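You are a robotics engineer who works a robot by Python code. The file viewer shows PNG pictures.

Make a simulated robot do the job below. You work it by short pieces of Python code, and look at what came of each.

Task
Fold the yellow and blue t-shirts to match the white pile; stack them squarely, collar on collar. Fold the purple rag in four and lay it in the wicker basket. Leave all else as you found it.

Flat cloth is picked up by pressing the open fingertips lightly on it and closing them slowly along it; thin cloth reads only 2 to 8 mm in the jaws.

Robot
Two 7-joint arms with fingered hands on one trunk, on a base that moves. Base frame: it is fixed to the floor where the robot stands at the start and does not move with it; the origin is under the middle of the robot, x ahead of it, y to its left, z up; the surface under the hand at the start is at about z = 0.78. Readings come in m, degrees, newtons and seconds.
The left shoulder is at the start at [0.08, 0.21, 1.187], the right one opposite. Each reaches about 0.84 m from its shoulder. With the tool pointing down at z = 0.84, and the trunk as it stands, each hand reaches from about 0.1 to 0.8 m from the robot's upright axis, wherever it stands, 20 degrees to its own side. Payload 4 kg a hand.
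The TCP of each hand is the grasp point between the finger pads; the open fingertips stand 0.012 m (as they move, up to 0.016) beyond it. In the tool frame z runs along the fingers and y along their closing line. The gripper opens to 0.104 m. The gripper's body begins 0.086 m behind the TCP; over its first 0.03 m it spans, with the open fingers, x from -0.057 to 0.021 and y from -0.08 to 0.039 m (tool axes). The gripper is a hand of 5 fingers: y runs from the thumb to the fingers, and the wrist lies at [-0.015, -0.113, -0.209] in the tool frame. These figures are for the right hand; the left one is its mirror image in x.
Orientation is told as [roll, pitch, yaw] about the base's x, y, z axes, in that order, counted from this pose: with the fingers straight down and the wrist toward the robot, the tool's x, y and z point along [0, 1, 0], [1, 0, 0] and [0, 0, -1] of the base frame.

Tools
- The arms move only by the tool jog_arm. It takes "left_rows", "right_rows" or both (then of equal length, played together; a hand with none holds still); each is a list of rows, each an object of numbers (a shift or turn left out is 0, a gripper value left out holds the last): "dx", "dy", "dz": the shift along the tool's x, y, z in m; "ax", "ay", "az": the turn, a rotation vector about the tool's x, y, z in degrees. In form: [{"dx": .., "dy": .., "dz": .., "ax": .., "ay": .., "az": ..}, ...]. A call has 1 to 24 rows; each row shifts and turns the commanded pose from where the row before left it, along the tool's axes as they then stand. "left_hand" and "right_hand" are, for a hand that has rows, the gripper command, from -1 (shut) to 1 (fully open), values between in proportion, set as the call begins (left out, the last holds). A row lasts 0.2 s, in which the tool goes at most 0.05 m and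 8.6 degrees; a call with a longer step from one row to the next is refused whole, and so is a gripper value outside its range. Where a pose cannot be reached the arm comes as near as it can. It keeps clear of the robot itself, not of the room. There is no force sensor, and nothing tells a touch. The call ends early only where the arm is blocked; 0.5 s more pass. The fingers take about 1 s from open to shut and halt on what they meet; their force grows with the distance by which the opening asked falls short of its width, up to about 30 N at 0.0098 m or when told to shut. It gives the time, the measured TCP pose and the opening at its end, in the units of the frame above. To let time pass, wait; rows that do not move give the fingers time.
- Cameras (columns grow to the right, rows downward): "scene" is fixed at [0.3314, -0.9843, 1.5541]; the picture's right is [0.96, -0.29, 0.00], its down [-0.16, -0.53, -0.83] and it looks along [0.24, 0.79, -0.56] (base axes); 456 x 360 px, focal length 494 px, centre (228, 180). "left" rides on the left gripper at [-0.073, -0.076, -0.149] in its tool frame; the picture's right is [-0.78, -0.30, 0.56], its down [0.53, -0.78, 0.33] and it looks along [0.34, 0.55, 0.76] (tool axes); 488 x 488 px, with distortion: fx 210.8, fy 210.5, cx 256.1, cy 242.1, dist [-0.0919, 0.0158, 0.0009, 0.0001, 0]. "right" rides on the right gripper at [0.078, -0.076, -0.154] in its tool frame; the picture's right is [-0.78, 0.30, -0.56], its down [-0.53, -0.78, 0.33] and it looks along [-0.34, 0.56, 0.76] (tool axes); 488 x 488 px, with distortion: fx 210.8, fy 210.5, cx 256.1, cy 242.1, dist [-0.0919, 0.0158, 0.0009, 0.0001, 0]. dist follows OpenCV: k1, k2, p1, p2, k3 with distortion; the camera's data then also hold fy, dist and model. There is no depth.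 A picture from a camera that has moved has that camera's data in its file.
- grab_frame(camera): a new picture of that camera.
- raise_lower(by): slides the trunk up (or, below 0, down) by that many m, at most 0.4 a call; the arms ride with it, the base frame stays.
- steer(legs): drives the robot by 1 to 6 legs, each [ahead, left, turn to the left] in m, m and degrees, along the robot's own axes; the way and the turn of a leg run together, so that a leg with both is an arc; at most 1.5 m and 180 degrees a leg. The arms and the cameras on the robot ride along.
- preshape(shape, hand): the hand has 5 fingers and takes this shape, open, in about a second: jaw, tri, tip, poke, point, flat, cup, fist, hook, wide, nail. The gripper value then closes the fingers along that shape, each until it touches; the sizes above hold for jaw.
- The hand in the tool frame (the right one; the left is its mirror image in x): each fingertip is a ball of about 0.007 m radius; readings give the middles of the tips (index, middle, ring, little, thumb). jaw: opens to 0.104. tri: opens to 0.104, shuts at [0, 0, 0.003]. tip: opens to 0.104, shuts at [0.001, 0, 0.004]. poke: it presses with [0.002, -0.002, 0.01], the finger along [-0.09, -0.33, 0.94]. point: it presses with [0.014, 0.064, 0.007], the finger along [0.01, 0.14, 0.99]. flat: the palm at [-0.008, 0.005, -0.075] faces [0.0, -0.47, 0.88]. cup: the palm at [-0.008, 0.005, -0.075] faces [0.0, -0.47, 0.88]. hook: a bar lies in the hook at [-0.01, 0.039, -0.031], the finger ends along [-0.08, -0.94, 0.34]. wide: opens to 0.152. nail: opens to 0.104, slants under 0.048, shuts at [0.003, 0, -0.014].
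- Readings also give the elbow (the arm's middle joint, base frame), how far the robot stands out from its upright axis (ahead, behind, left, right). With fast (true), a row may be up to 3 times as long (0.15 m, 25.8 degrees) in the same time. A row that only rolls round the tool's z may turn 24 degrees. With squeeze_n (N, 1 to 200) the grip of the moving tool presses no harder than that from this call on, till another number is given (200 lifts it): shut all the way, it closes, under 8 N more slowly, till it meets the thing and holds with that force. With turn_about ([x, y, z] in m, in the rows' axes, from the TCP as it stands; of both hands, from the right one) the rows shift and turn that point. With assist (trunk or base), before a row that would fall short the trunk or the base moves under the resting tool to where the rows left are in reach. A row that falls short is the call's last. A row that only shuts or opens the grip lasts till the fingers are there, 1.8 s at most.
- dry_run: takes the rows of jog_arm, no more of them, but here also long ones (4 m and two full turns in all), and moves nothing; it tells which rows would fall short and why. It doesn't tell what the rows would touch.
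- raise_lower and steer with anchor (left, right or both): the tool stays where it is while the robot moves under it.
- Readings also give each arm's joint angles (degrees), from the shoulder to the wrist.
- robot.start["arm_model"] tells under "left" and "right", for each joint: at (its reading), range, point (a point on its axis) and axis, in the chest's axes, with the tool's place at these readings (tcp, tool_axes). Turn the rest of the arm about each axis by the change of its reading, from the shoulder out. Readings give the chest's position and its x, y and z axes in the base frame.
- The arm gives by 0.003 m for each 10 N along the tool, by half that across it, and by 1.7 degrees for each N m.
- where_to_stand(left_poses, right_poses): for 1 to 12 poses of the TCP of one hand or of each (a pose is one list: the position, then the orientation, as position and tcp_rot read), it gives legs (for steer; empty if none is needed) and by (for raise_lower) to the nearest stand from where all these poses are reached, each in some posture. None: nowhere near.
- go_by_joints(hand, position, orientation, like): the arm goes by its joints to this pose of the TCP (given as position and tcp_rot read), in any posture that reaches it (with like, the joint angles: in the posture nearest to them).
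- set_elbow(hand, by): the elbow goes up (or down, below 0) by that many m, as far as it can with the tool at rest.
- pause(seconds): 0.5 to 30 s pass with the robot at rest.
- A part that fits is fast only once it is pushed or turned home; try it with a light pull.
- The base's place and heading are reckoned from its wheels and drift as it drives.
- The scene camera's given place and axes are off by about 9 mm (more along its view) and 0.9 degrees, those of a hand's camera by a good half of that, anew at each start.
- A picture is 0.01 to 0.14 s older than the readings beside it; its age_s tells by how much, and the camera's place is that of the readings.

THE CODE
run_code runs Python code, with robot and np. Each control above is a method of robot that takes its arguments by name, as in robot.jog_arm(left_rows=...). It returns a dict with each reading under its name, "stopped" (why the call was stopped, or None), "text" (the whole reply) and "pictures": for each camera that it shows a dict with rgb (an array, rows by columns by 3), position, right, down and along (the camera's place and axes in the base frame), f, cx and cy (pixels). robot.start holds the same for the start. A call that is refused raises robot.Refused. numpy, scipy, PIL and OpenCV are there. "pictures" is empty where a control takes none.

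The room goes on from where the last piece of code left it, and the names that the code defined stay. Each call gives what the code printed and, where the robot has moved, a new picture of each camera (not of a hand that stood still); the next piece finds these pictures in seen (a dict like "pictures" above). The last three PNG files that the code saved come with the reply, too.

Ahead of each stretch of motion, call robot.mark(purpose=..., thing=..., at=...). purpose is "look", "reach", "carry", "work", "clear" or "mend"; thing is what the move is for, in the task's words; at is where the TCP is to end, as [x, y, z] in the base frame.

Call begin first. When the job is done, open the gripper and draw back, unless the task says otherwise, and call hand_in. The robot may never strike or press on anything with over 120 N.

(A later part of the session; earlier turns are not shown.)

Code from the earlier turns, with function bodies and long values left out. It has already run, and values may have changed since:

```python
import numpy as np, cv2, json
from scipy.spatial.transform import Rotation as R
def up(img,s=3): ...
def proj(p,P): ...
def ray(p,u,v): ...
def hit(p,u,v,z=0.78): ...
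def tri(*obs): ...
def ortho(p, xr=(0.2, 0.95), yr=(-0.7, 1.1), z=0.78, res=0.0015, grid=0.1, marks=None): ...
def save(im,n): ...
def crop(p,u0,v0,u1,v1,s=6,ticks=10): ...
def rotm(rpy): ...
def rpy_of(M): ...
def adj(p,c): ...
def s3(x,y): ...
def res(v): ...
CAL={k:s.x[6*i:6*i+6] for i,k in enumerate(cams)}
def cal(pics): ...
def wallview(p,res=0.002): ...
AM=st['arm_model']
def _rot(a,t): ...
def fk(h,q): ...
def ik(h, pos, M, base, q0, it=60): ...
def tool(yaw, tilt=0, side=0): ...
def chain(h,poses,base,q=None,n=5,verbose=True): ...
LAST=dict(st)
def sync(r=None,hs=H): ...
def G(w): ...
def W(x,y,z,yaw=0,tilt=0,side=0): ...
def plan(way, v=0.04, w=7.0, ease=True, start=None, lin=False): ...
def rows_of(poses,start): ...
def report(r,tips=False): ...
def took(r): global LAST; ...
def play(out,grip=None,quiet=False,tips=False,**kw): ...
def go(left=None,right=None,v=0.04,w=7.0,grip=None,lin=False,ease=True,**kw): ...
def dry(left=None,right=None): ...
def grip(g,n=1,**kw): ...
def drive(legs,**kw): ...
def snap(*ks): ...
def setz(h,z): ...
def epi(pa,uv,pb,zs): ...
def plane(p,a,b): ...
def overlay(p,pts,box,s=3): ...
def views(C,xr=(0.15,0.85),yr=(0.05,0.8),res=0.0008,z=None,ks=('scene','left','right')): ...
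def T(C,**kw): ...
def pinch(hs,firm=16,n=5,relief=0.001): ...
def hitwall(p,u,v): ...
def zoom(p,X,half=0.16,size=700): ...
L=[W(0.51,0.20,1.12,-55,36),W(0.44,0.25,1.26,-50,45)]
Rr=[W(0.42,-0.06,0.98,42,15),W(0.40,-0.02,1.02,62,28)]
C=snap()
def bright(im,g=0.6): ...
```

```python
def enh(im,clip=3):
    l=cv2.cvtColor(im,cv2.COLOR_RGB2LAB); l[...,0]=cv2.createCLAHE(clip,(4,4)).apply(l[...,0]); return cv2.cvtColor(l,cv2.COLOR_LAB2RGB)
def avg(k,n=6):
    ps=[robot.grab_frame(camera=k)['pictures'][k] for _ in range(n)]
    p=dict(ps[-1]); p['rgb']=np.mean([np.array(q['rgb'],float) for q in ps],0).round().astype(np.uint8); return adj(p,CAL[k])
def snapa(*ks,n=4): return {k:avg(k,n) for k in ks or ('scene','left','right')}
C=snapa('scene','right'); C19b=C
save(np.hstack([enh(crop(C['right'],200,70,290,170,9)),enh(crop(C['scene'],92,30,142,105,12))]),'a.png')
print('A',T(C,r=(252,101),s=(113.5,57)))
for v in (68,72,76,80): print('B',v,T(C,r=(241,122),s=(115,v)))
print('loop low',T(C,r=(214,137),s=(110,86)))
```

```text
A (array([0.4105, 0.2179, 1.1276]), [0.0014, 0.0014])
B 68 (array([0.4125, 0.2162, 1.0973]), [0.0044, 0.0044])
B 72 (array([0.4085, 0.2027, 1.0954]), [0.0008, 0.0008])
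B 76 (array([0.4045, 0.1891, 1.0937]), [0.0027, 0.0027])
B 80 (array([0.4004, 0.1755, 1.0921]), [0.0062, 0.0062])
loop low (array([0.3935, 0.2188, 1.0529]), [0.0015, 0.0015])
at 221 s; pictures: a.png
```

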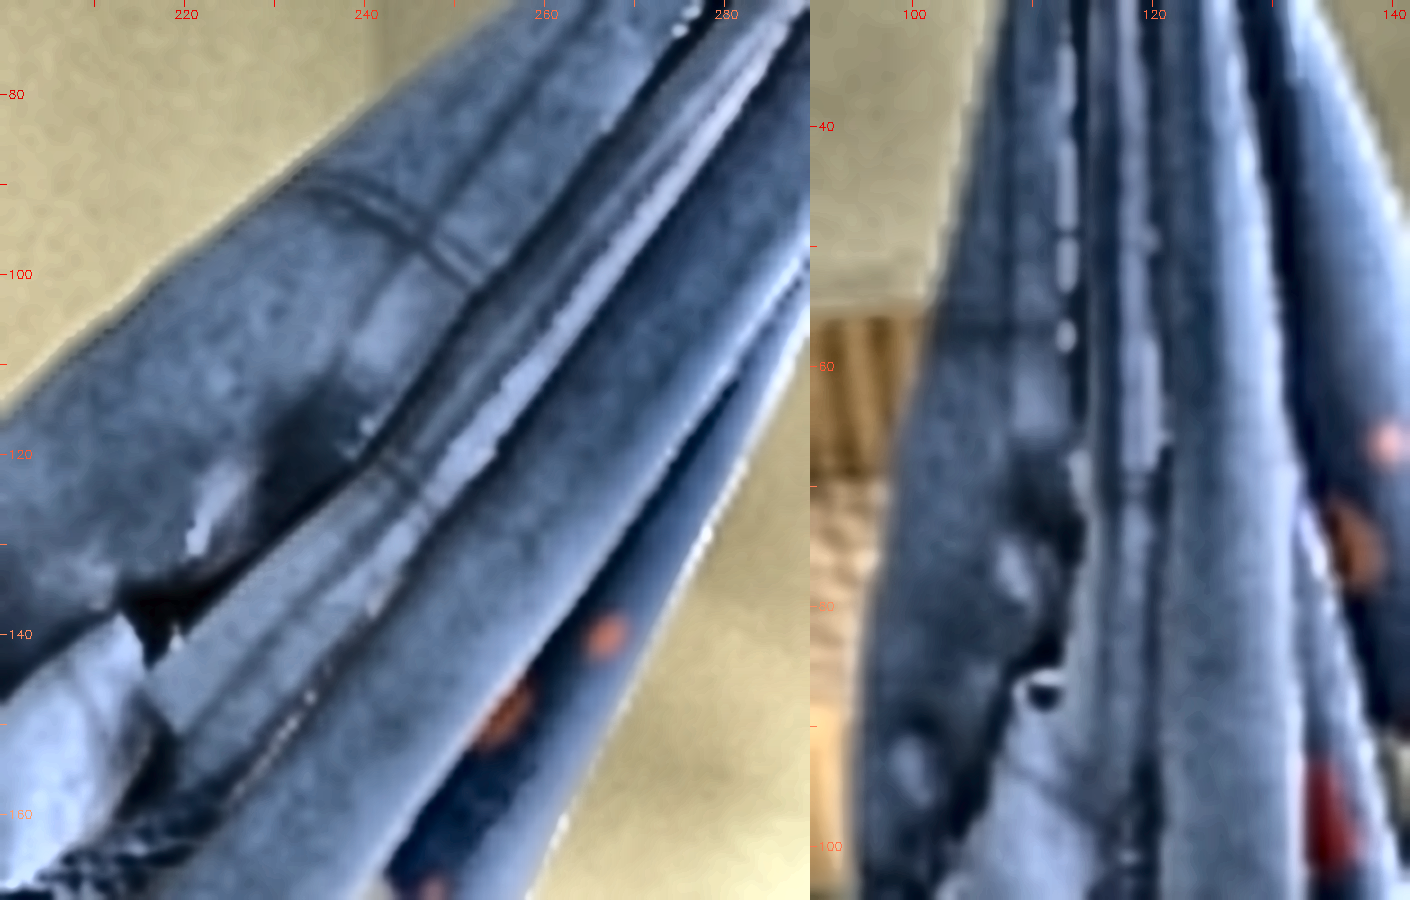

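```python
C=snapa()
print(C.keys())
save(crop(C['scene'],0,0,456,360,2),'s.png'); save(crop(C['right'],0,0,488,488,2),'r.png'); save(crop(C['left'],0,0,488,488,2),'l.png')
```

```text
dict_keys(['scene', 'left', 'right'])
at 221 s; pictures: s.png, r.png, l.png
```

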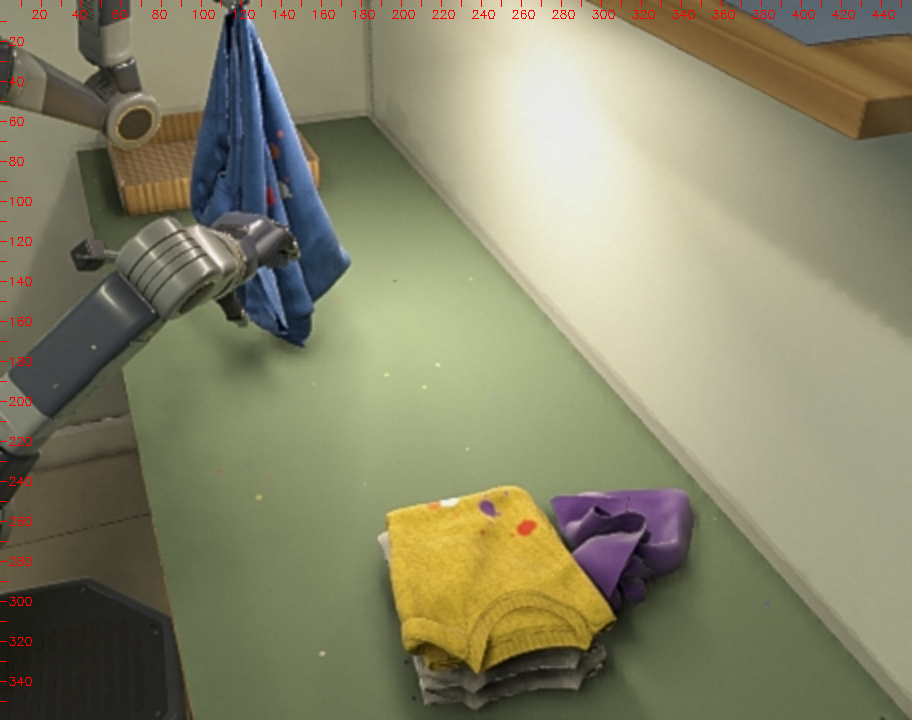

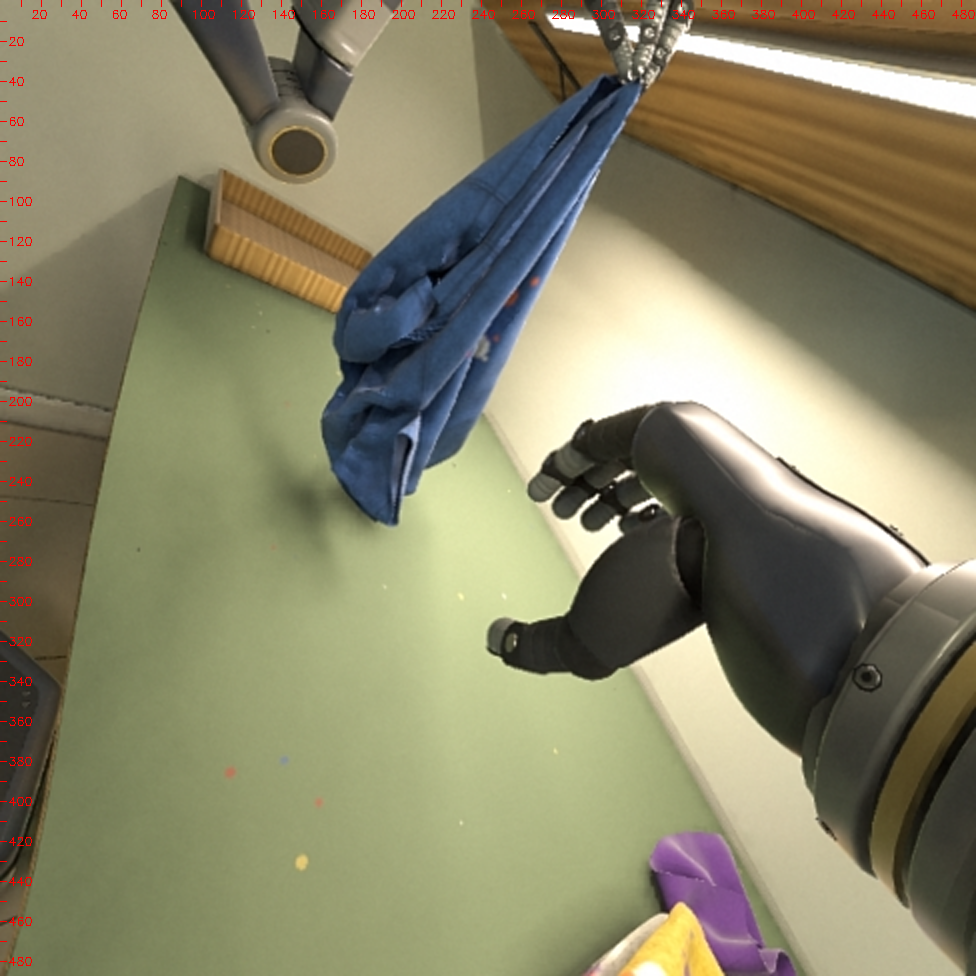

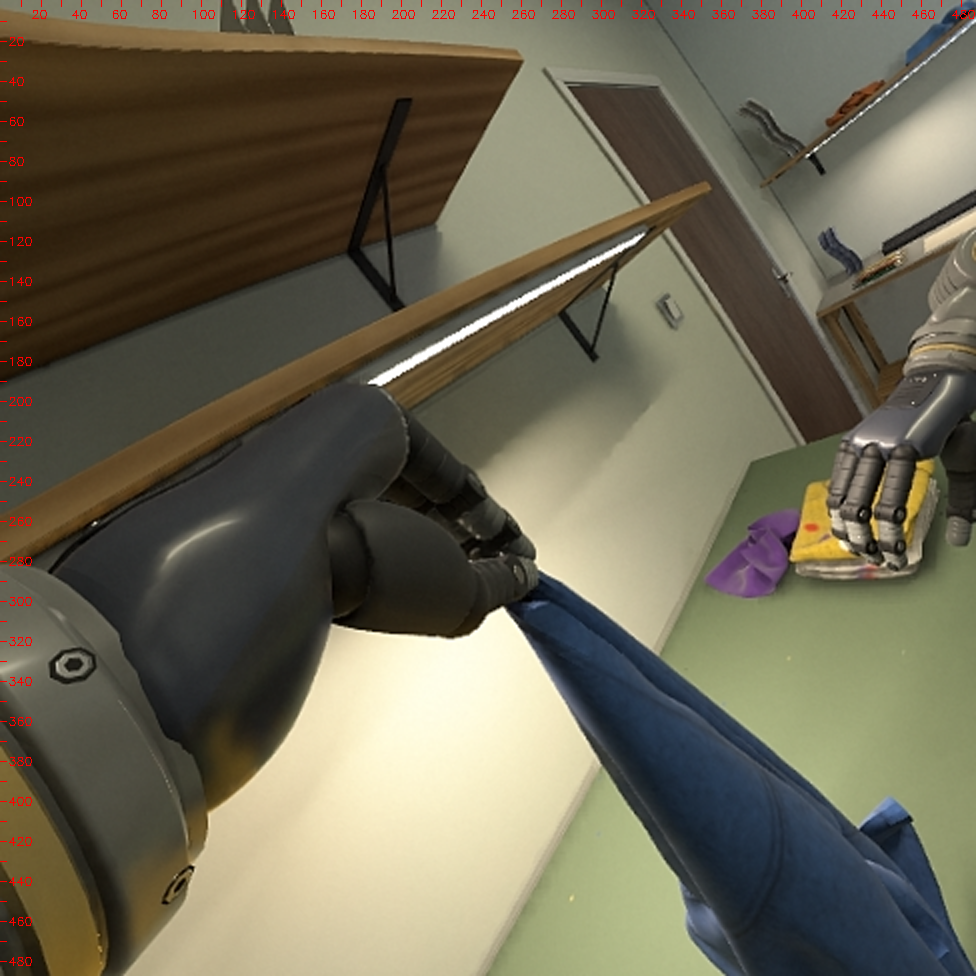

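```python
import inspect
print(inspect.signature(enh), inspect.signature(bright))
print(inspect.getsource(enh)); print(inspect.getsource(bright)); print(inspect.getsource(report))
C=snapa(n=8)
A_=np.array([0.4105,0.218,1.128]);B_=np.array([0.408,0.203,1.095])
def gam(im,g=0.6): return (255*(im/255.)**g).astype(np.uint8)
save(gam(overlay(C['scene'],[A_,B_],(85,0,185,180),6)),'s.png'); save(gam(overlay(C['right'],[A_,B_],(150,30,330,270),5)),'r.png'); save(gam(overlay(C['left'],[A_,B_],(240,270,488,488),4)),'l.png')
print(LAST['text'])
```

```text
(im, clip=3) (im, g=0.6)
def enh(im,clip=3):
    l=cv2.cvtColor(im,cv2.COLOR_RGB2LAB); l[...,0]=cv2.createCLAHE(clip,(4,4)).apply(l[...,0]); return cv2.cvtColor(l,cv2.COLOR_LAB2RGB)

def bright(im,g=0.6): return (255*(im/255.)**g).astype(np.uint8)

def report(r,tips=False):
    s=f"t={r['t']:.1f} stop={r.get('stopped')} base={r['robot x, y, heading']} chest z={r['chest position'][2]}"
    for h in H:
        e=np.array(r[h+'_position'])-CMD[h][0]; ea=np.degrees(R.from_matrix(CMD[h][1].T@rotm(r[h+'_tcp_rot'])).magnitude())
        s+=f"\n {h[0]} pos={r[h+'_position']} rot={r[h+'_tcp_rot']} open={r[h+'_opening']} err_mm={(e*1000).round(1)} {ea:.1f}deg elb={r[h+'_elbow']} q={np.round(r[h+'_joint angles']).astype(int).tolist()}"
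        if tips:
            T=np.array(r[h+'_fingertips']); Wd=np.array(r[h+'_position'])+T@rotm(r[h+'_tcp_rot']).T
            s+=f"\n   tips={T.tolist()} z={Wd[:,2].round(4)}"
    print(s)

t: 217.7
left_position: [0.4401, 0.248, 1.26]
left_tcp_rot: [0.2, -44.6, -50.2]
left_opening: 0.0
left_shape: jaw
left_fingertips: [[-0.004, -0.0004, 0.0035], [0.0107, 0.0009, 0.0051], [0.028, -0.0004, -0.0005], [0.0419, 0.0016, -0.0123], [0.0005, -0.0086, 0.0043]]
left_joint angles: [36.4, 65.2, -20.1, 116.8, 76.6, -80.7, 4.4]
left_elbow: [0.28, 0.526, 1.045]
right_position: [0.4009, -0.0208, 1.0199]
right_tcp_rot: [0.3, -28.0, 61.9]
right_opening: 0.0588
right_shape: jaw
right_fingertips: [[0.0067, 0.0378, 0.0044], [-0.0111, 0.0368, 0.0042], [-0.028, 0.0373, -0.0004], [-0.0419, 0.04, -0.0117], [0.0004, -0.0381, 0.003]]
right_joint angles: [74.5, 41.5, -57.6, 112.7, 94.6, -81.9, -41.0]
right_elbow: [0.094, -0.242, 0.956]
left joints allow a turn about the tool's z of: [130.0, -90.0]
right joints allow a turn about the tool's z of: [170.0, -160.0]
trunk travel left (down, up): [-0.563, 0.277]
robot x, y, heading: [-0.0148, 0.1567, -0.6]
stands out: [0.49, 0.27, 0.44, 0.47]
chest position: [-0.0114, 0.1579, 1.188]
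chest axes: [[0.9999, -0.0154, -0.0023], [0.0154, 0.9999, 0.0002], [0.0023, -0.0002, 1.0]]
at 221 s; pictures: s.png, r.png, l.png
```

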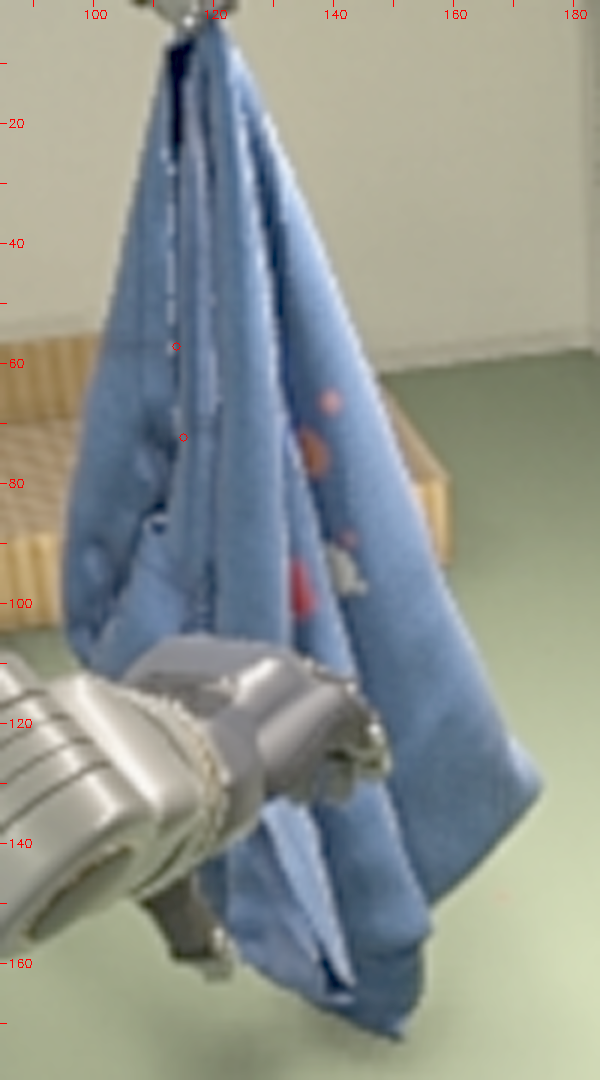

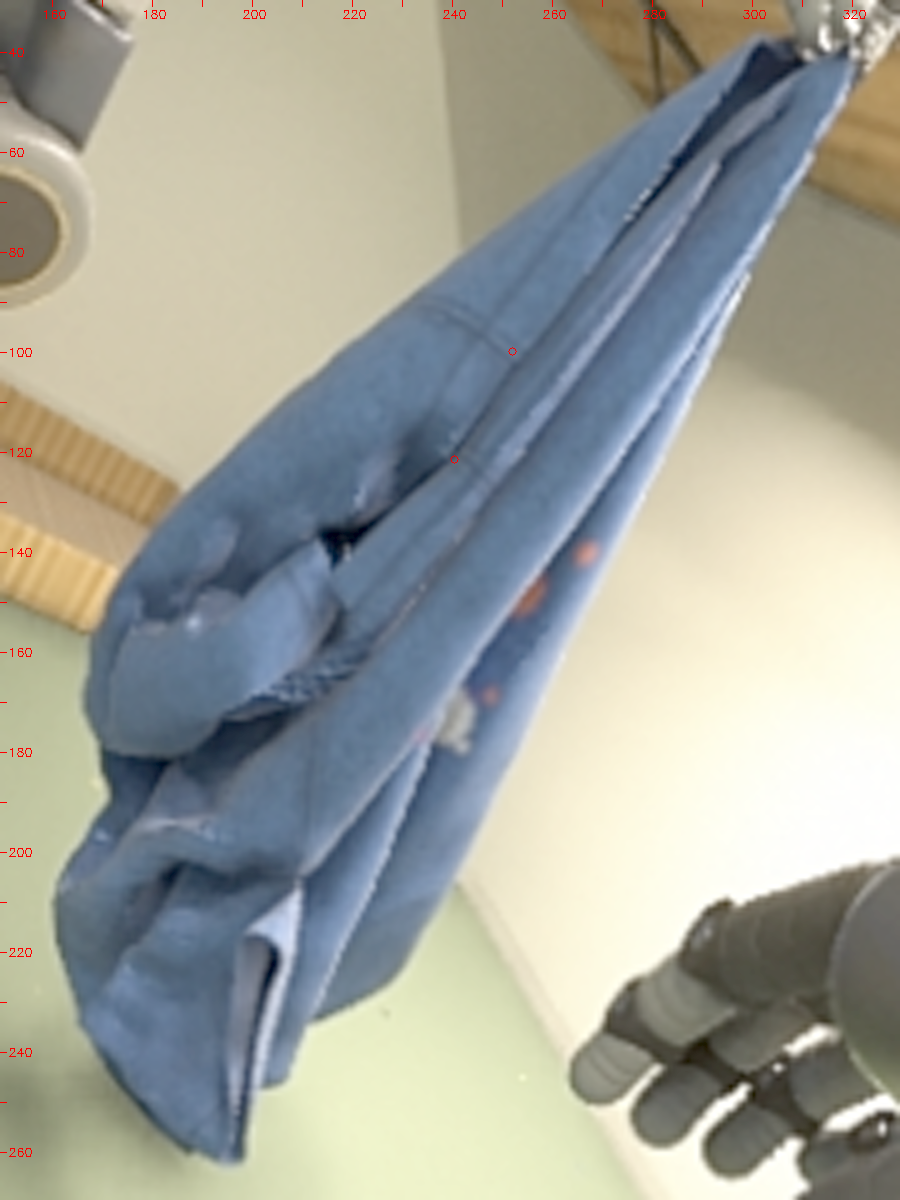

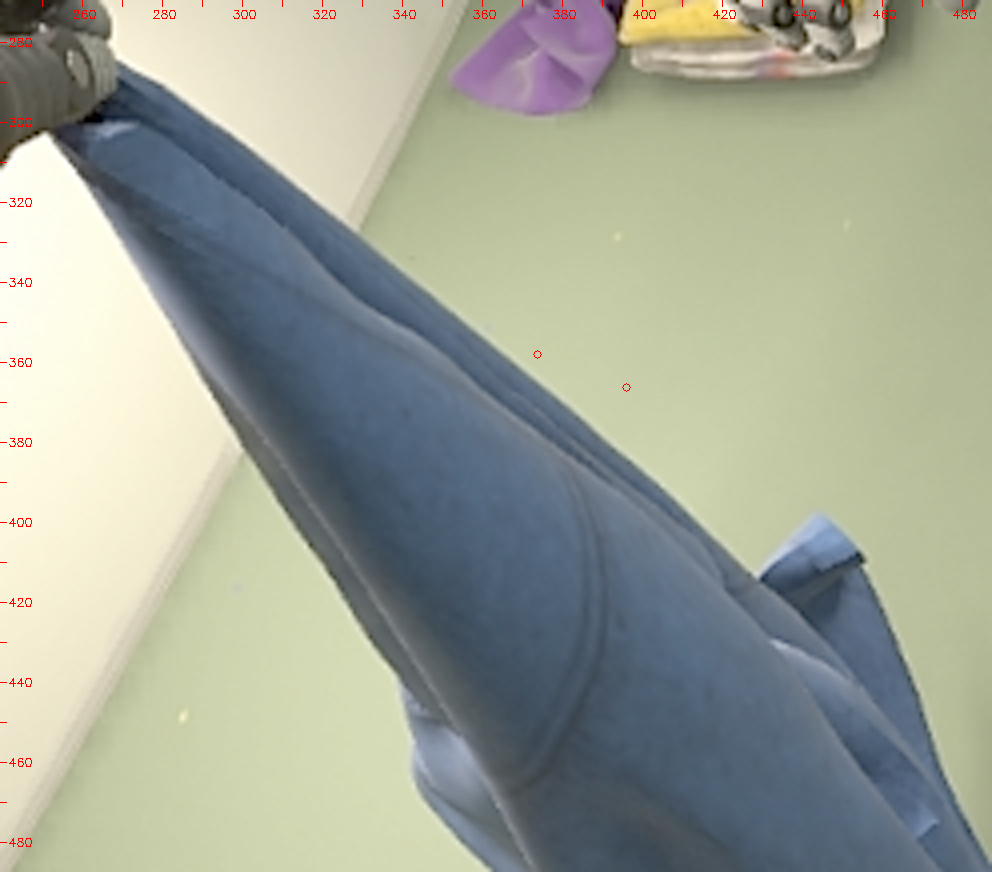

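```python
print('A',T(C,r=(252,100),l=(378,381)), T(C,r=(252,100),l=(378,381),s=(113,57)))
print('A stitch',T(C,r=(243,94),l=(382,388)))
# epipolar line of B and others in the left picture
def epi(p,u,v,q,box,s=5,ds=np.arange(0.25,0.55,0.01)):
    d=ray(p,u,v); pts=[np.array(p['position'])+d*t for t in ds]
    return pts
im=crop(C['left'],340,340,488,488,6)
for (u,v),col in (((252,100),(255,0,0)),((240.5,121),(0,255,0)),((213,138),(255,255,0)),((209,205),(255,0,255))):
    for X in epi(C['right'],u,v,None,None):
        a,b=proj(C['left'],X); 
        if 340<a<488 and 340<b<488:
            cv2.circle(im,(int((a-340+.5)*6),int((b-340+.5)*6)),2,col,-1); cv2.putText(im,'%.2f'%X[1],(int((a-340+.5)*6)+4,int((b-340+.5)*6)),0,0.35,col,1)
save(bright(im),'l.png'); print(C['left']['position'],C['right']['position'])
```

```text
A (array([0.4102, 0.2313, 1.1233]), [0.0077, 0.0077]) (array([0.4098, 0.2314, 1.1237]), [0.0079, 0.0076, 0.0007])
A stitch (array([0.4   , 0.2389, 1.1238]), [0.0037, 0.0037])
[0.27882308 0.31832362 1.31224023] [ 0.25675346 -0.11018854  1.11825446]
at 221 s; pictures: l.png
```

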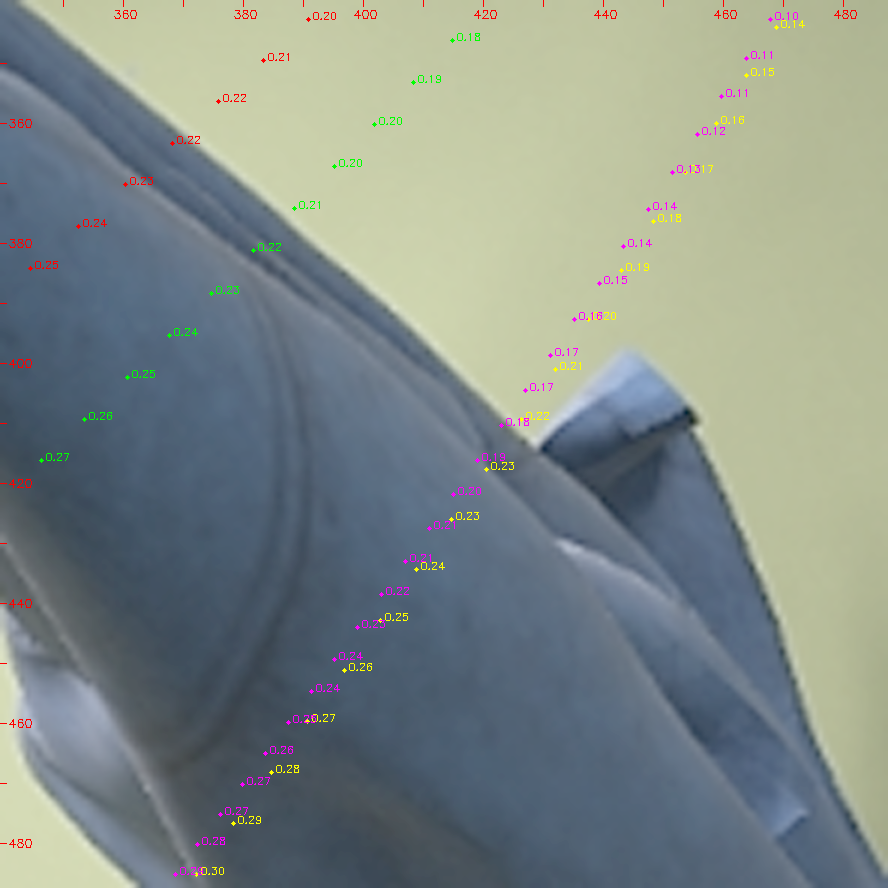

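```python
base=(-0.0148,0.1567,-0.6,1.187)
q0=np.array(LAST['right_joint angles'])
print(AM['right']['range'])
for yaw,tilt,side in [(0,0,75),(-20,0,75),(-40,0,75),(-20,0,55),(-40,0,55),(-60,0,60),(20,0,60)]:
    z=tool(yaw,tilt,side)[:,2]; B=np.array([0.415,0.225,1.085])
    chain('right',[(0.40,-0.02,1.02,62,28,0),(*(B-0.09*z),yaw,tilt,side),(*B,yaw,tilt,side)],base,q0,n=8); print()
```

```text
[[-107.0, 107.0], [-66.0, 124.0], [-147.0, 147.0], [2.0, 147.0], [-164.0, 164.0], [-115.0, 115.0], [-172.0, 172.0]]
r [ 4.00e-01 -2.00e-02  1.02e+00  6.20e+01  2.80e+01  0.00e+00] err 0.000 [ 75.  41. -58. 113.  94. -82. -41.] elb [ 0.1  -0.24  0.95] wr [ 0.32 -0.2   1.15]
r [ 0.42  0.14  1.11  0.    0.   75.  ] err 0.000 [ 57.  34. -64. 125.  64. -57.  66.] elb [ 0.14 -0.2   0.93] wr [ 0.3  -0.07  1.15]
r [ 0.42  0.22  1.08  0.    0.   75.  ] err 0.000 [ 39.  30. -68. 122.  39. -51.  79.] elb [ 0.17 -0.16  0.92] wr [0.3  0.02 1.12]

r [ 4.00e-01 -2.00e-02  1.02e+00  6.20e+01  2.80e+01  0.00e+00] err 0.000 [ 75.  41. -58. 113.  94. -82. -41.] elb [ 0.1  -0.24  0.95] wr [ 0.32 -0.2   1.15]
r [  0.39   0.14   1.11 -20.     0.    75.  ] err 0.000 [ 55.  13. -76. 143.  15. -66.  85.] elb [ 0.09 -0.12  0.89] wr [ 0.21 -0.01  1.15]
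r [  0.42   0.22   1.08 -20.     0.    75.  ] err 0.000 [ 26.  22. -71. 129.  -6. -62. 106.] elb [ 0.15 -0.12  0.91] wr [0.24 0.07 1.12]

r [ 4.00e-01 -2.00e-02  1.02e+00  6.20e+01  2.80e+01  0.00e+00] err 0.000 [ 75.  41. -58. 113.  94. -82. -41.] elb [ 0.1  -0.24  0.95] wr [ 0.32 -0.2   1.15]
r [  0.36   0.16   1.11 -40.     0.    75.  ] err 0.000 [ 16.  17. -81. 143. -43. -91. 117.] elb [ 0.14 -0.1   0.9 ] wr [0.14 0.07 1.15]
r [  0.42   0.22   1.08 -40.     0.    75.  ] err 0.000 [  3.  28. -70. 125. -37. -87. 129.] elb [ 0.2  -0.08  0.92] wr [0.2  0.14 1.12]

r [ 4.00e-01 -2.00e-02  1.02e+00  6.20e+01  2.80e+01  0.00e+00] err 0.000 [ 75.  41. -58. 113.  94. -82. -41.] elb [ 0.1  -0.24  0.95] wr [ 0.32 -0.2   1.15]
r [  0.39   0.16   1.14 -20.     0.    55.  ] err 0.000 [ 28.  66. -57. 137.  36. -97. 116.] elb [ 0.3  -0.2   1.05] wr [0.22 0.03 1.24]
r [  0.42   0.22   1.08 -20.     0.    55.  ] err 0.000 [ 18.  61. -72. 127.  17. -89. 122.] elb [ 0.3  -0.15  1.04] wr [0.25 0.09 1.19]

r [ 4.00e-01 -2.00e-02  1.02e+00  6.20e+01  2.80e+01  0.00e+00] err 0.000 [ 75.  41. -58. 113.  94. -82. -41.] elb [ 0.1  -0.24  0.95] wr [ 0.32 -0.2   1.15]
r [  0.37   0.17   1.14 -40.     0.    55.  ] err 0.000 [  11.  102.  -76.  135.   48. -114.  169.] elb [ 0.35 -0.13  1.25] wr [0.17 0.1  1.24]
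r [  0.42   0.22   1.08 -40.     0.    55.  ] err 0.000 [   4.   97.  -92.  121.   34. -104.  171.] elb [ 0.36 -0.1   1.22] wr [0.21 0.16 1.19]

r [ 4.00e-01 -2.00e-02  1.02e+00  6.20e+01  2.80e+01  0.00e+00] err 0.000 [ 75.  41. -58. 113.  94. -82. -41.] elb [ 0.1  -0.24  0.95] wr [ 0.32 -0.2   1.15]
r [  0.35   0.19   1.13 -60.     0.    60.  ] err 0.083 [  10.  104.  -78.  127.   49. -114.  171.] elb [ 0.35 -0.12  1.25] wr [0.19 0.13 1.25]
r [  0.42   0.22   1.08 -60.     0.    60.  ] err 0.047 [  -1.   87.  -89.  113.   25. -114.  171.] elb [ 0.37 -0.07  1.17] wr [0.23 0.19 1.18]

r [ 4.00e-01 -2.00e-02  1.02e+00  6.20e+01  2.80e+01  0.00e+00] err 0.000 [ 75.  41. -58. 113.  94. -82. -41.] elb [ 0.1  -0.24  0.95] wr [ 0.32 -0.2   1.15]
r [ 0.44  0.15  1.13 20.    0.   60.  ] err 0.000 [ 42.  62. -56. 104.  90. -65.  49.] elb [ 0.24 -0.24  1.04] wr [ 0.4  -0.06  1.22]
r [ 0.42  0.22  1.08 20.    0.   60.  ] err 0.000 [ 36.  56. -65. 109.  74. -56.  59.] elb [ 0.25 -0.21  1.01] wr [0.37 0.01 1.18]
at 221 s; pictures: none, as the robot has not moved
```

```python
ql=np.array(LAST['left_joint angles'])
for L in [(0.50,0.12,1.26,-30,45,0),(0.50,0.10,1.26,-20,50,0),(0.50,0.08,1.26,-35,50,0),(0.50,0.10,1.26,-5,55,0)]:
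    chain('left',[(0.44,0.25,1.26,-50,45,0),L],base,ql,n=8)
print()
for B in [np.array([0.485,0.08,1.075])]:
  for yaw,tilt,side in [(0,0,80),(-20,0,80),(-30,0,85),(-45,0,85),(-20,0,95),(-30,-15,85),(-30,15,85)]:
    z=tool(yaw,tilt,side)[:,2]
    chain('right',[(0.40,-0.02,1.02,62,28,0),(*(B-0.09*z),yaw,tilt,side),(*B,yaw,tilt,side)],base,q0,n=8); print()
```

```text
l [  0.44   0.25   1.26 -50.    45.     0.  ] err 0.000 [ 36.  65. -20. 116.  77. -80.   4.] elb [0.28 0.53 1.04] wr [0.3  0.43 1.33]
l [  0.5    0.12   1.26 -30.    45.     0.  ] err 0.000 [ 13.  76. -42. 112.  28. -81.  37.] elb [0.35 0.44 1.1 ] wr [0.31 0.25 1.33]
l [  0.44   0.25   1.26 -50.    45.     0.  ] err 0.000 [ 36.  65. -20. 116.  77. -80.   4.] elb [0.28 0.53 1.04] wr [0.3  0.43 1.33]
l [  0.5    0.1    1.26 -20.    50.     0.  ] err 0.000 [  5.  77. -49. 112.   9. -87.  47.] elb [0.36 0.4  1.11] wr [0.29 0.19 1.31]
l [  0.44   0.25   1.26 -50.    45.     0.  ] err 0.000 [ 36.  65. -20. 116.  77. -80.   4.] elb [0.28 0.53 1.04] wr [0.3  0.43 1.33]
l [  0.5    0.08   1.26 -35.    50.     0.  ] err 0.000 [  8.  71. -42. 111.  23. -72.  34.] elb [0.35 0.42 1.08] wr [0.32 0.23 1.31]
l [  0.44   0.25   1.26 -50.    45.     0.  ] err 0.000 [ 36.  65. -20. 116.  77. -80.   4.] elb [0.28 0.53 1.04] wr [0.3  0.43 1.33]
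l [ 0.5   0.1   1.26 -5.   55.    0.  ] err 0.000 [  -2.   80.  -58.  108.  -10. -100.   56.] elb [0.36 0.37 1.12] wr [0.27 0.14 1.29]

r [ 4.00e-01 -2.00e-02  1.02e+00  6.20e+01  2.80e+01  0.00e+00] err 0.000 [ 75.  41. -58. 113.  94. -82. -41.] elb [ 0.1  -0.24  0.95] wr [ 0.32 -0.2   1.15]
r [ 4.80e-01 -1.00e-02  1.09e+00  0.00e+00  0.00e+00  8.00e+01] err 0.000 [ 67.  39. -55. 100.  99. -63.  33.] elb [ 0.12 -0.23  0.95] wr [ 0.37 -0.22  1.11]
r [ 0.48  0.08  1.08  0.    0.   80.  ] err 0.000 [ 60.  35. -62. 106.  85. -52.  41.] elb [ 0.13 -0.2   0.93] wr [ 0.37 -0.13  1.1 ]

r [ 4.00e-01 -2.00e-02  1.02e+00  6.20e+01  2.80e+01  0.00e+00] err 0.000 [ 75.  41. -58. 113.  94. -82. -41.] elb [ 0.1  -0.24  0.95] wr [ 0.32 -0.2   1.15]
r [  0.45  -0.     1.09 -20.     0.    80.  ] err 0.000 [ 81.  19. -62. 124.  68. -60.  51.] elb [ 0.06 -0.15  0.9 ] wr [ 0.28 -0.16  1.11]
r [  0.48   0.08   1.08 -20.     0.    80.  ] err 0.000 [ 64.  18. -66. 121.  46. -48.  64.] elb [ 0.09 -0.14  0.9 ] wr [ 0.31 -0.08  1.1 ]

r [ 4.00e-01 -2.00e-02  1.02e+00  6.20e+01  2.80e+01  0.00e+00] err 0.000 [ 75.  41. -58. 113.  94. -82. -41.] elb [ 0.1  -0.24  0.95] wr [ 0.32 -0.2   1.15]
r [  0.44   0.     1.08 -30.     0.    85.  ] err 0.000 [ 92. -12. -65. 131.  54. -68.  38.] elb [0.05 0.02 0.9 ] wr [ 0.24 -0.12  1.09]
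r [ 4.80e-01  8.00e-02  1.08e+00 -3.00e+01  0.00e+00  8.50e+01] err 0.000 [ 93. -16. -88. 125.  34. -52.  45.] elb [0.05 0.03 0.9 ] wr [ 0.28 -0.04  1.08]

r [ 4.00e-01 -2.00e-02  1.02e+00  6.20e+01  2.80e+01  0.00e+00] err 0.000 [ 75.  41. -58. 113.  94. -82. -41.] elb [ 0.1  -0.24  0.95] wr [ 0.32 -0.2   1.15]
r [ 4.20e-01  2.00e-02  1.08e+00 -4.50e+01  0.00e+00  8.50e+01] err 0.000 [ 77. -45. -54. 141.  36. -57.  20.] elb [0.   0.16 0.98] wr [ 0.19 -0.05  1.09]
r [ 4.80e-01  8.00e-02  1.08e+00 -4.50e+01  0.00e+00  8.50e+01] err 0.000 [ 82. -52. -73. 128.  21. -43.  19.] elb [0.02 0.18 1.01] wr [0.26 0.01 1.08]

r [ 4.00e-01 -2.00e-02  1.02e+00  6.20e+01  2.80e+01  0.00e+00] err 0.000 [ 75.  41. -58. 113.  94. -82. -41.] elb [ 0.1  -0.24  0.95] wr [ 0.32 -0.2   1.15]
r [  0.45  -0.     1.07 -20.     0.    95.  ] err 0.000 [ 90.  -3. -62. 116.  78. -64.  29.] elb [ 0.05 -0.03  0.89] wr [ 0.28 -0.16  1.03]
r [ 4.80e-01  8.00e-02  1.08e+00 -2.00e+01  0.00e+00  9.50e+01] err 0.000 [ 79.   3. -76. 116.  65. -40.  41.] elb [ 0.05 -0.07  0.89] wr [ 0.31 -0.08  1.04]

r [ 4.00e-01 -2.00e-02  1.02e+00  6.20e+01  2.80e+01  0.00e+00] err 0.000 [ 75.  41. -58. 113.  94. -82. -41.] elb [ 0.1  -0.24  0.95] wr [ 0.32 -0.2   1.15]
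r [  0.44   0.     1.08 -30.   -15.    85.  ] err 0.000 [ 88.   8. -69. 133.  50. -67.  72.] elb [ 0.05 -0.09  0.89] wr [ 0.24 -0.13  1.12]
r [ 4.80e-01  8.00e-02  1.08e+00 -3.00e+01 -1.50e+01  8.50e+01] err 0.000 [ 61.  17. -70. 127.  25. -53.  96.] elb [ 0.09 -0.13  0.9 ] wr [ 0.29 -0.05  1.11]

r [ 4.00e-01 -2.00e-02  1.02e+00  6.20e+01  2.80e+01  0.00e+00] err 0.000 [ 75.  41. -58. 113.  94. -82. -41.] elb [ 0.1  -0.24  0.95] wr [ 0.32 -0.2   1.15]
r [  0.44   0.     1.08 -30.    15.    85.  ] err 0.000 [ 91. -21. -58. 128.  65. -67.  10.] elb [0.05 0.07 0.91] wr [ 0.24 -0.12  1.06]
r [ 4.80e-01  8.00e-02  1.08e+00 -3.00e+01  1.50e+01  8.50e+01] err 0.000 [ 89. -27. -75. 121.  51. -52.   8.] elb [0.05 0.09 0.92] wr [ 0.28 -0.05  1.05]
at 221 s; pictures: none, as the robot has not moved
```

```python
robot.mark(purpose='reach',thing='blue t-shirt, hem at the side seam',at=[0.462,0.005,1.095])
r=go([W(0.50,0.12,1.26,-30,45)],[W(0.455,-0.005,1.095,-15,0,80)],v=0.02,w=7.5,grip={'right':0.035},tips=True)
import time; time.sleep(1.5)
C1=C; C=snapa()
save(bright(crop(C['scene'],60,0,240,200,5)),'s.png'); save(bright(crop(C['right'],100,60,400,400,3)),'r.png'); save(bright(crop(C['left'],240,240,488,488,4)),'l.png')
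```

```text
t=224.6 stop=None base=[-0.0148, 0.1567, -0.6] chest z=1.1879
 l pos=[0.5007, 0.1177, 1.2594] rot=[0.5, -44.9, -30.1] open=0.0 err_mm=[ 0.7 -2.3 -0.6] 0.4deg elb=[0.348, 0.439, 1.103] q=[13, 76, -42, 112, 28, -81, 37]
   tips=[[-0.0033, 0.0009, 0.0024], [0.0107, 0.0009, 0.0051], [0.028, -0.0004, -0.0005], [0.0419, 0.0016, -0.0123], [0.001, -0.007, 0.0028]] z=[1.2583 1.2565 1.2596 1.2695 1.2525]
 r pos=[0.4555, -0.0064, 1.0949] rot=[80.1, 0.1, -15.1] open=0.0363 err_mm=[ 0.5 -1.4 -0.1] 0.2deg elb=[0.069, -0.172, 0.912] q=[78, 25, -58, 119, 77, -61, 48]
   tips=[[0.0059, 0.0241, 0.0046], [-0.0104, 0.0246, 0.004], [-0.0285, 0.0245, -0.0002], [-0.0421, 0.0268, -0.013], [-0.0004, -0.0242, 0.0027]] z=[1.0999 1.0839 1.0668 1.0556 1.0941]
at 227 s; pictures: scene, right, left, s.png, r.png, l.png
```

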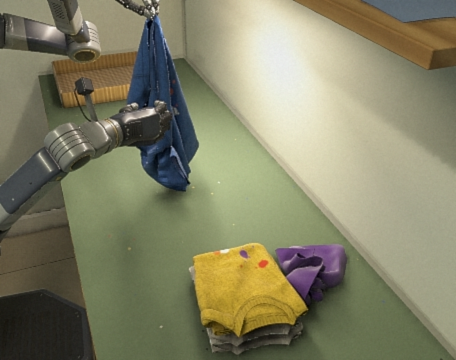

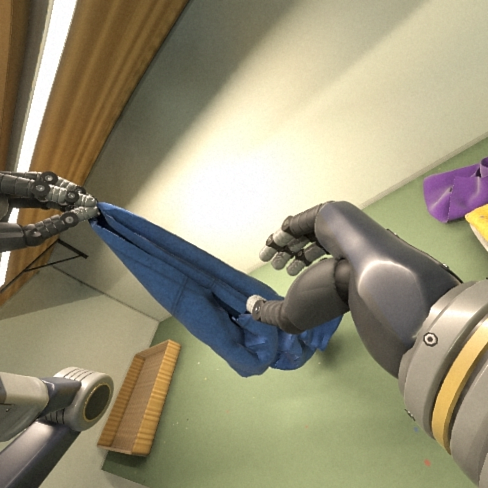

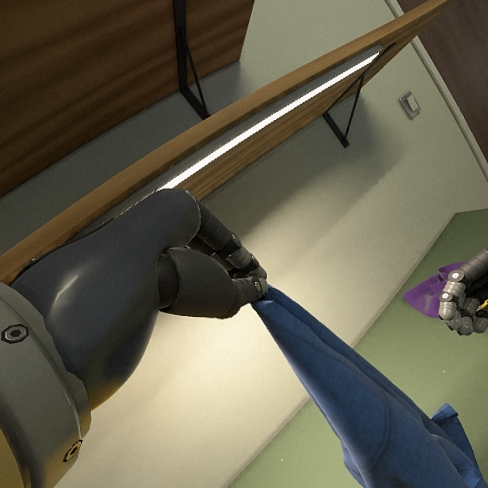

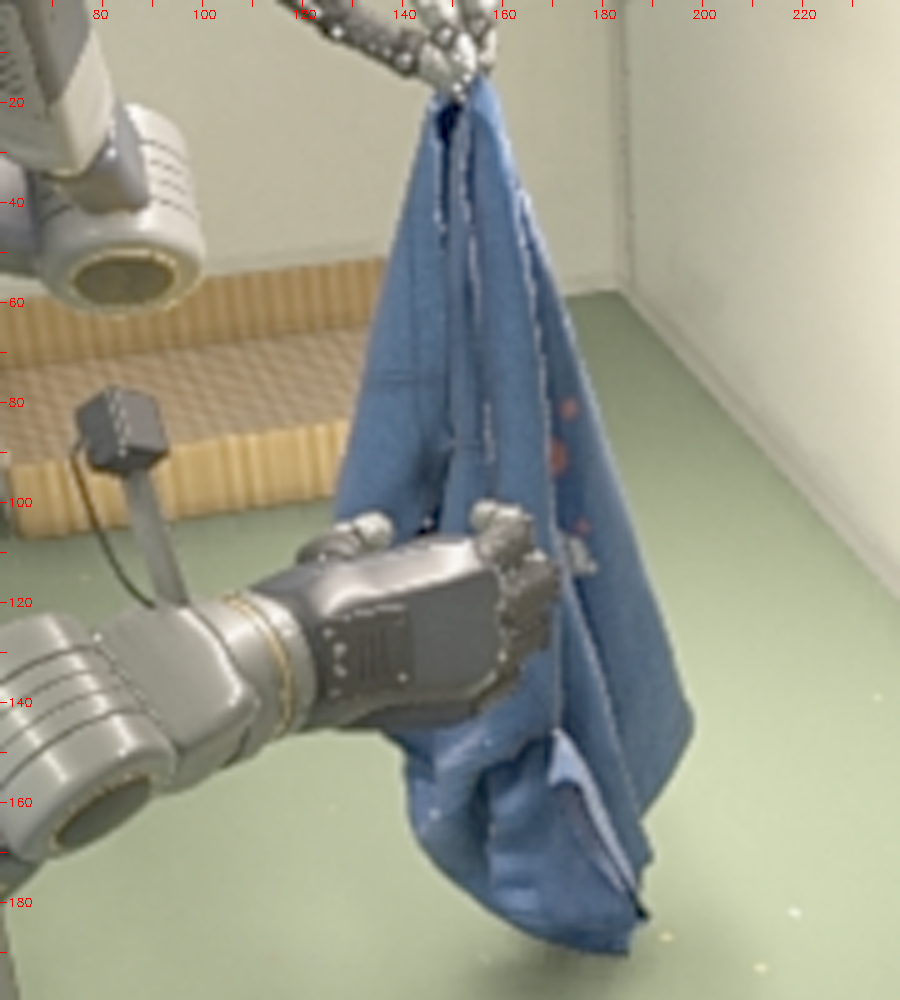

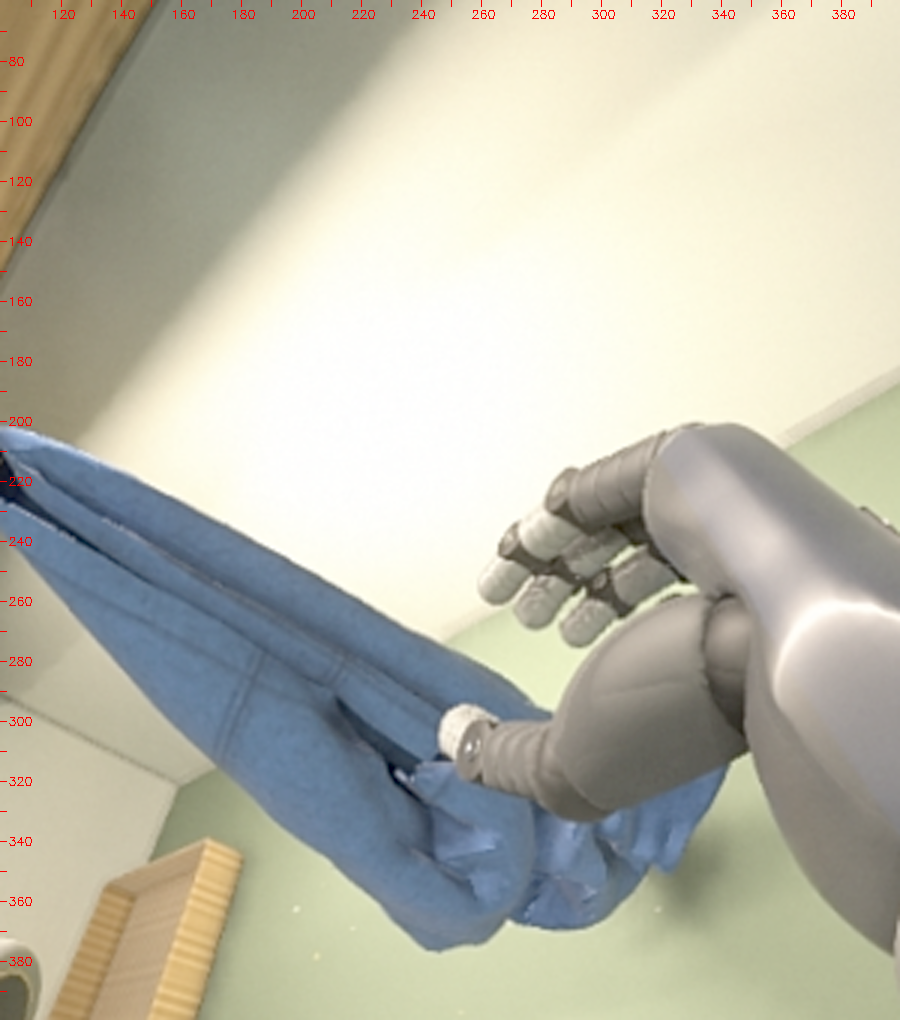

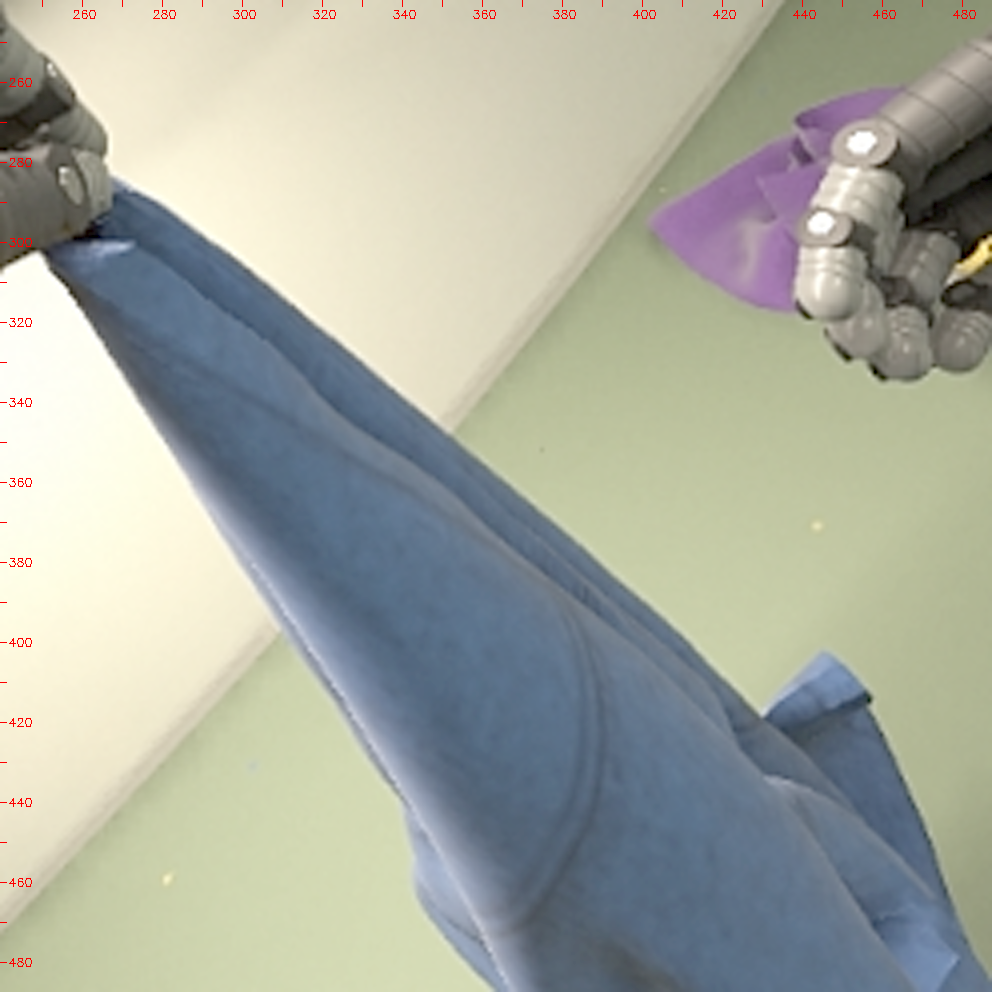

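```python
C=snapa(n=8)
save(enh(bright(crop(C['scene'],125,60,180,120,14)),2),'s.png'); save(enh(bright(crop(C['right'],170,250,280,350,9)),2),'r.png')
print(C['right']['position'])
```

```text
[ 0.33978588 -0.1185235   1.206687  ]
at 227 s; pictures: s.png, r.png
```

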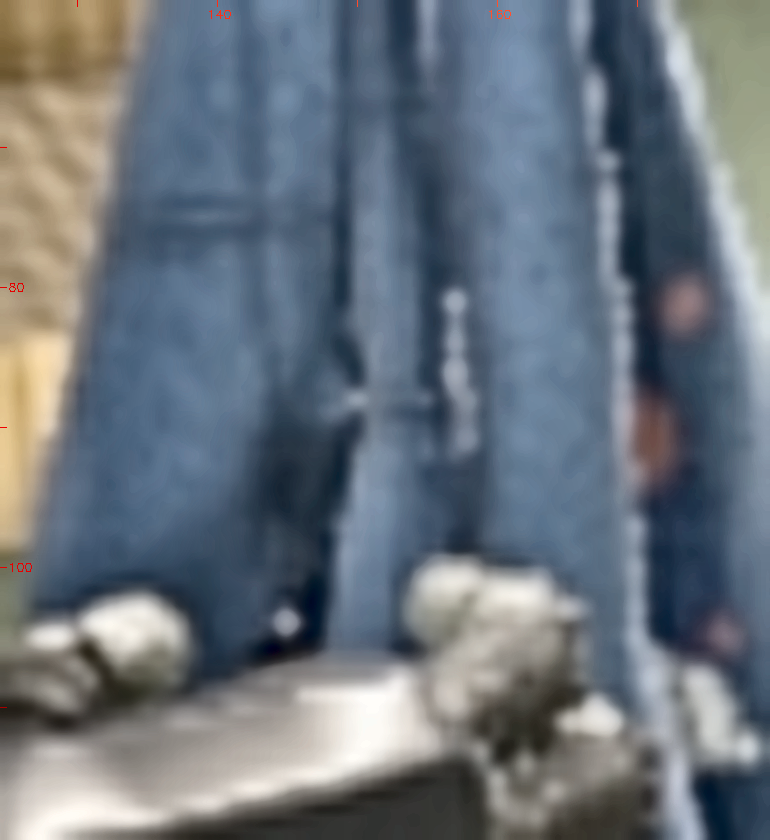

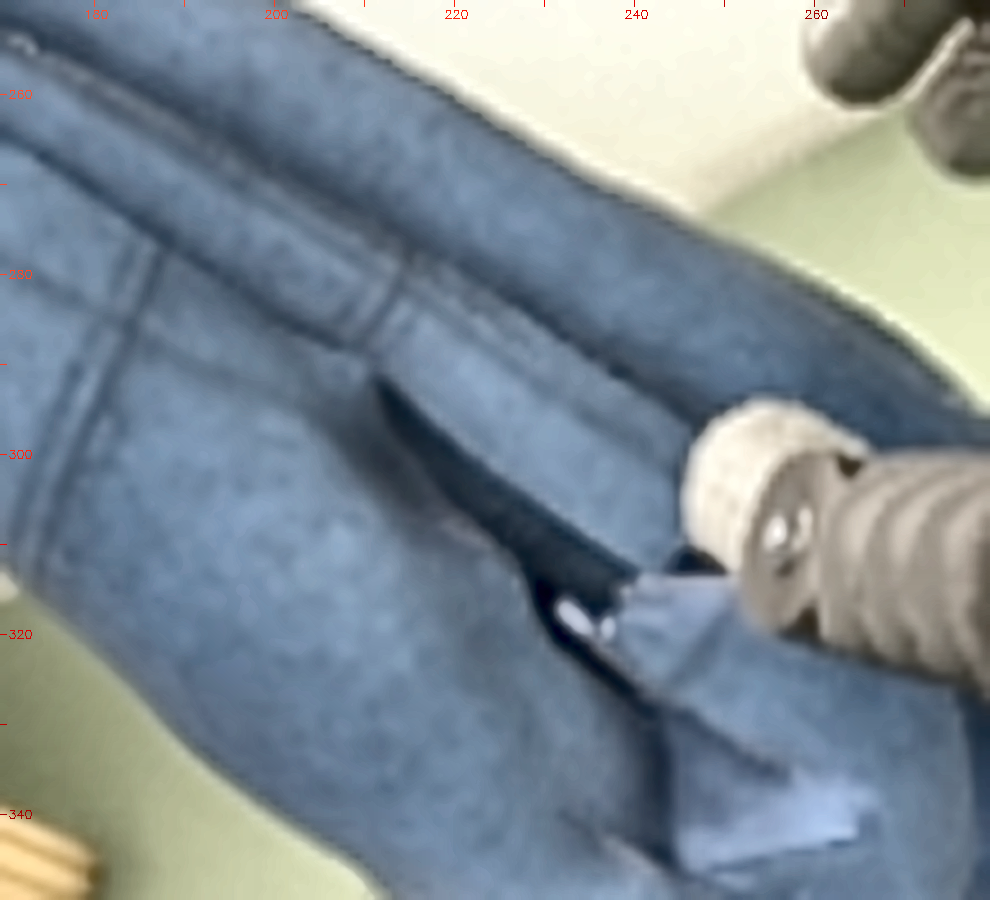

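```python
print('B edge',T(C,r=(209,288),s=(150,88)))
print('B right',T(C,r=(215,279),s=(155.5,88)))
print('A edge',T(C,r=(186,277),s=(148.5,75)))
print('A stitch',T(C,r=(182.5,286),s=(143,75)))
print('A stitch rl',T(C,r=(182.5,286),l=(382,392)))
print('A sil',T(C,r=(172,314),l=(389,420)))
print('spot',T(C,r=(233.5,318),s=(145,104)))
print('pinch',T(C,r=(97,212),s=(151,19)))
# tips as seen
r=LAST; M=rotm(r['right_tcp_rot']); tp=np.array(r['right_position'])+np.array(r['right_fingertips'])@M.T
print(tp.round(4)); print(proj(C['scene'],tp).round(1)); print(proj(C['right'],tp).round(1))
# earlier view carried along with the left hand
Rz=R.from_euler('z',20,degrees=True).as_matrix(); p0=np.array([0.4401,0.248,1.26]); p1=np.array([0.5007,0.1177,1.2594])
def carry(p):
    q=dict(p); q['position']=p1+Rz@(np.array(p['position'])-p0)
    for k in ('right','down','along'): q[k]=Rz@np.array(p[k])
    return q
R1=carry(C1['right']); print(R1['position'])
print('B',tri((R1,240.5,121),(C['right'],209,288),(C['scene'],150,88)))
print('A',tri((R1,252,100),(C['right'],186,277),(C['scene'],148.5,75)))
print('spot',tri((R1,217,139),(C['right'],233.5,318),(C['scene'],145,104)))
print('corner',tri((R1,213,138),(C['right'],238,316)))
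```

```text
B edge (array([0.4746, 0.0808, 1.0971]), [0.0006, 0.0006])
B right (array([0.4862, 0.075 , 1.0972]), [0.0016, 0.0016])
A edge (array([0.4743, 0.0865, 1.1268]), [0.0002, 0.0002])
A stitch (array([0.462 , 0.0868, 1.1271]), [0.0009, 0.0009])
A stitch rl (array([0.466 , 0.0972, 1.1207]), [0.0027, 0.0027])
A sil (array([0.4424, 0.1113, 1.1171]), [0.0038, 0.0038])
spot (array([0.458 , 0.0812, 1.0549]), [0.0046, 0.0046])
pinch (array([0.4935, 0.1072, 1.2437]), [0.0027, 0.0027])
[[ 0.4802 -0.0073  1.0999]
 [ 0.4798 -0.0107  1.0839]
 [ 0.4778 -0.0177  1.0668]
 [ 0.4761 -0.0327  1.0556]
 [ 0.4328  0.0024  1.0941]]
[[159.1 102.8]
 [159.6 110.2]
 [159.8 118.8]
 [160.5 126.6]
 [136.6 105.8]]
[[262.2 254.4]
 [275.  262.1]
 [290.6 270. ]
 [309.2 271.8]
 [253.1 302.4]]
[ 0.45091831 -0.28159534  1.11765446]
B (array([0.48200338, 0.09133787, 1.09222121]), [0.0064, 0.0016, 0.0059])
A (array([0.47915979, 0.091801  , 1.1255362 ]), [0.0056, 0.0016, 0.0042])
spot (array([0.46664988, 0.09538983, 1.04654694]), [0.0078, 0.0069, 0.007])
corner (array([0.46526289, 0.08272323, 1.04489259]), [0.0033, 0.0033])
at 227 s; pictures: none, as the robot has not moved
```

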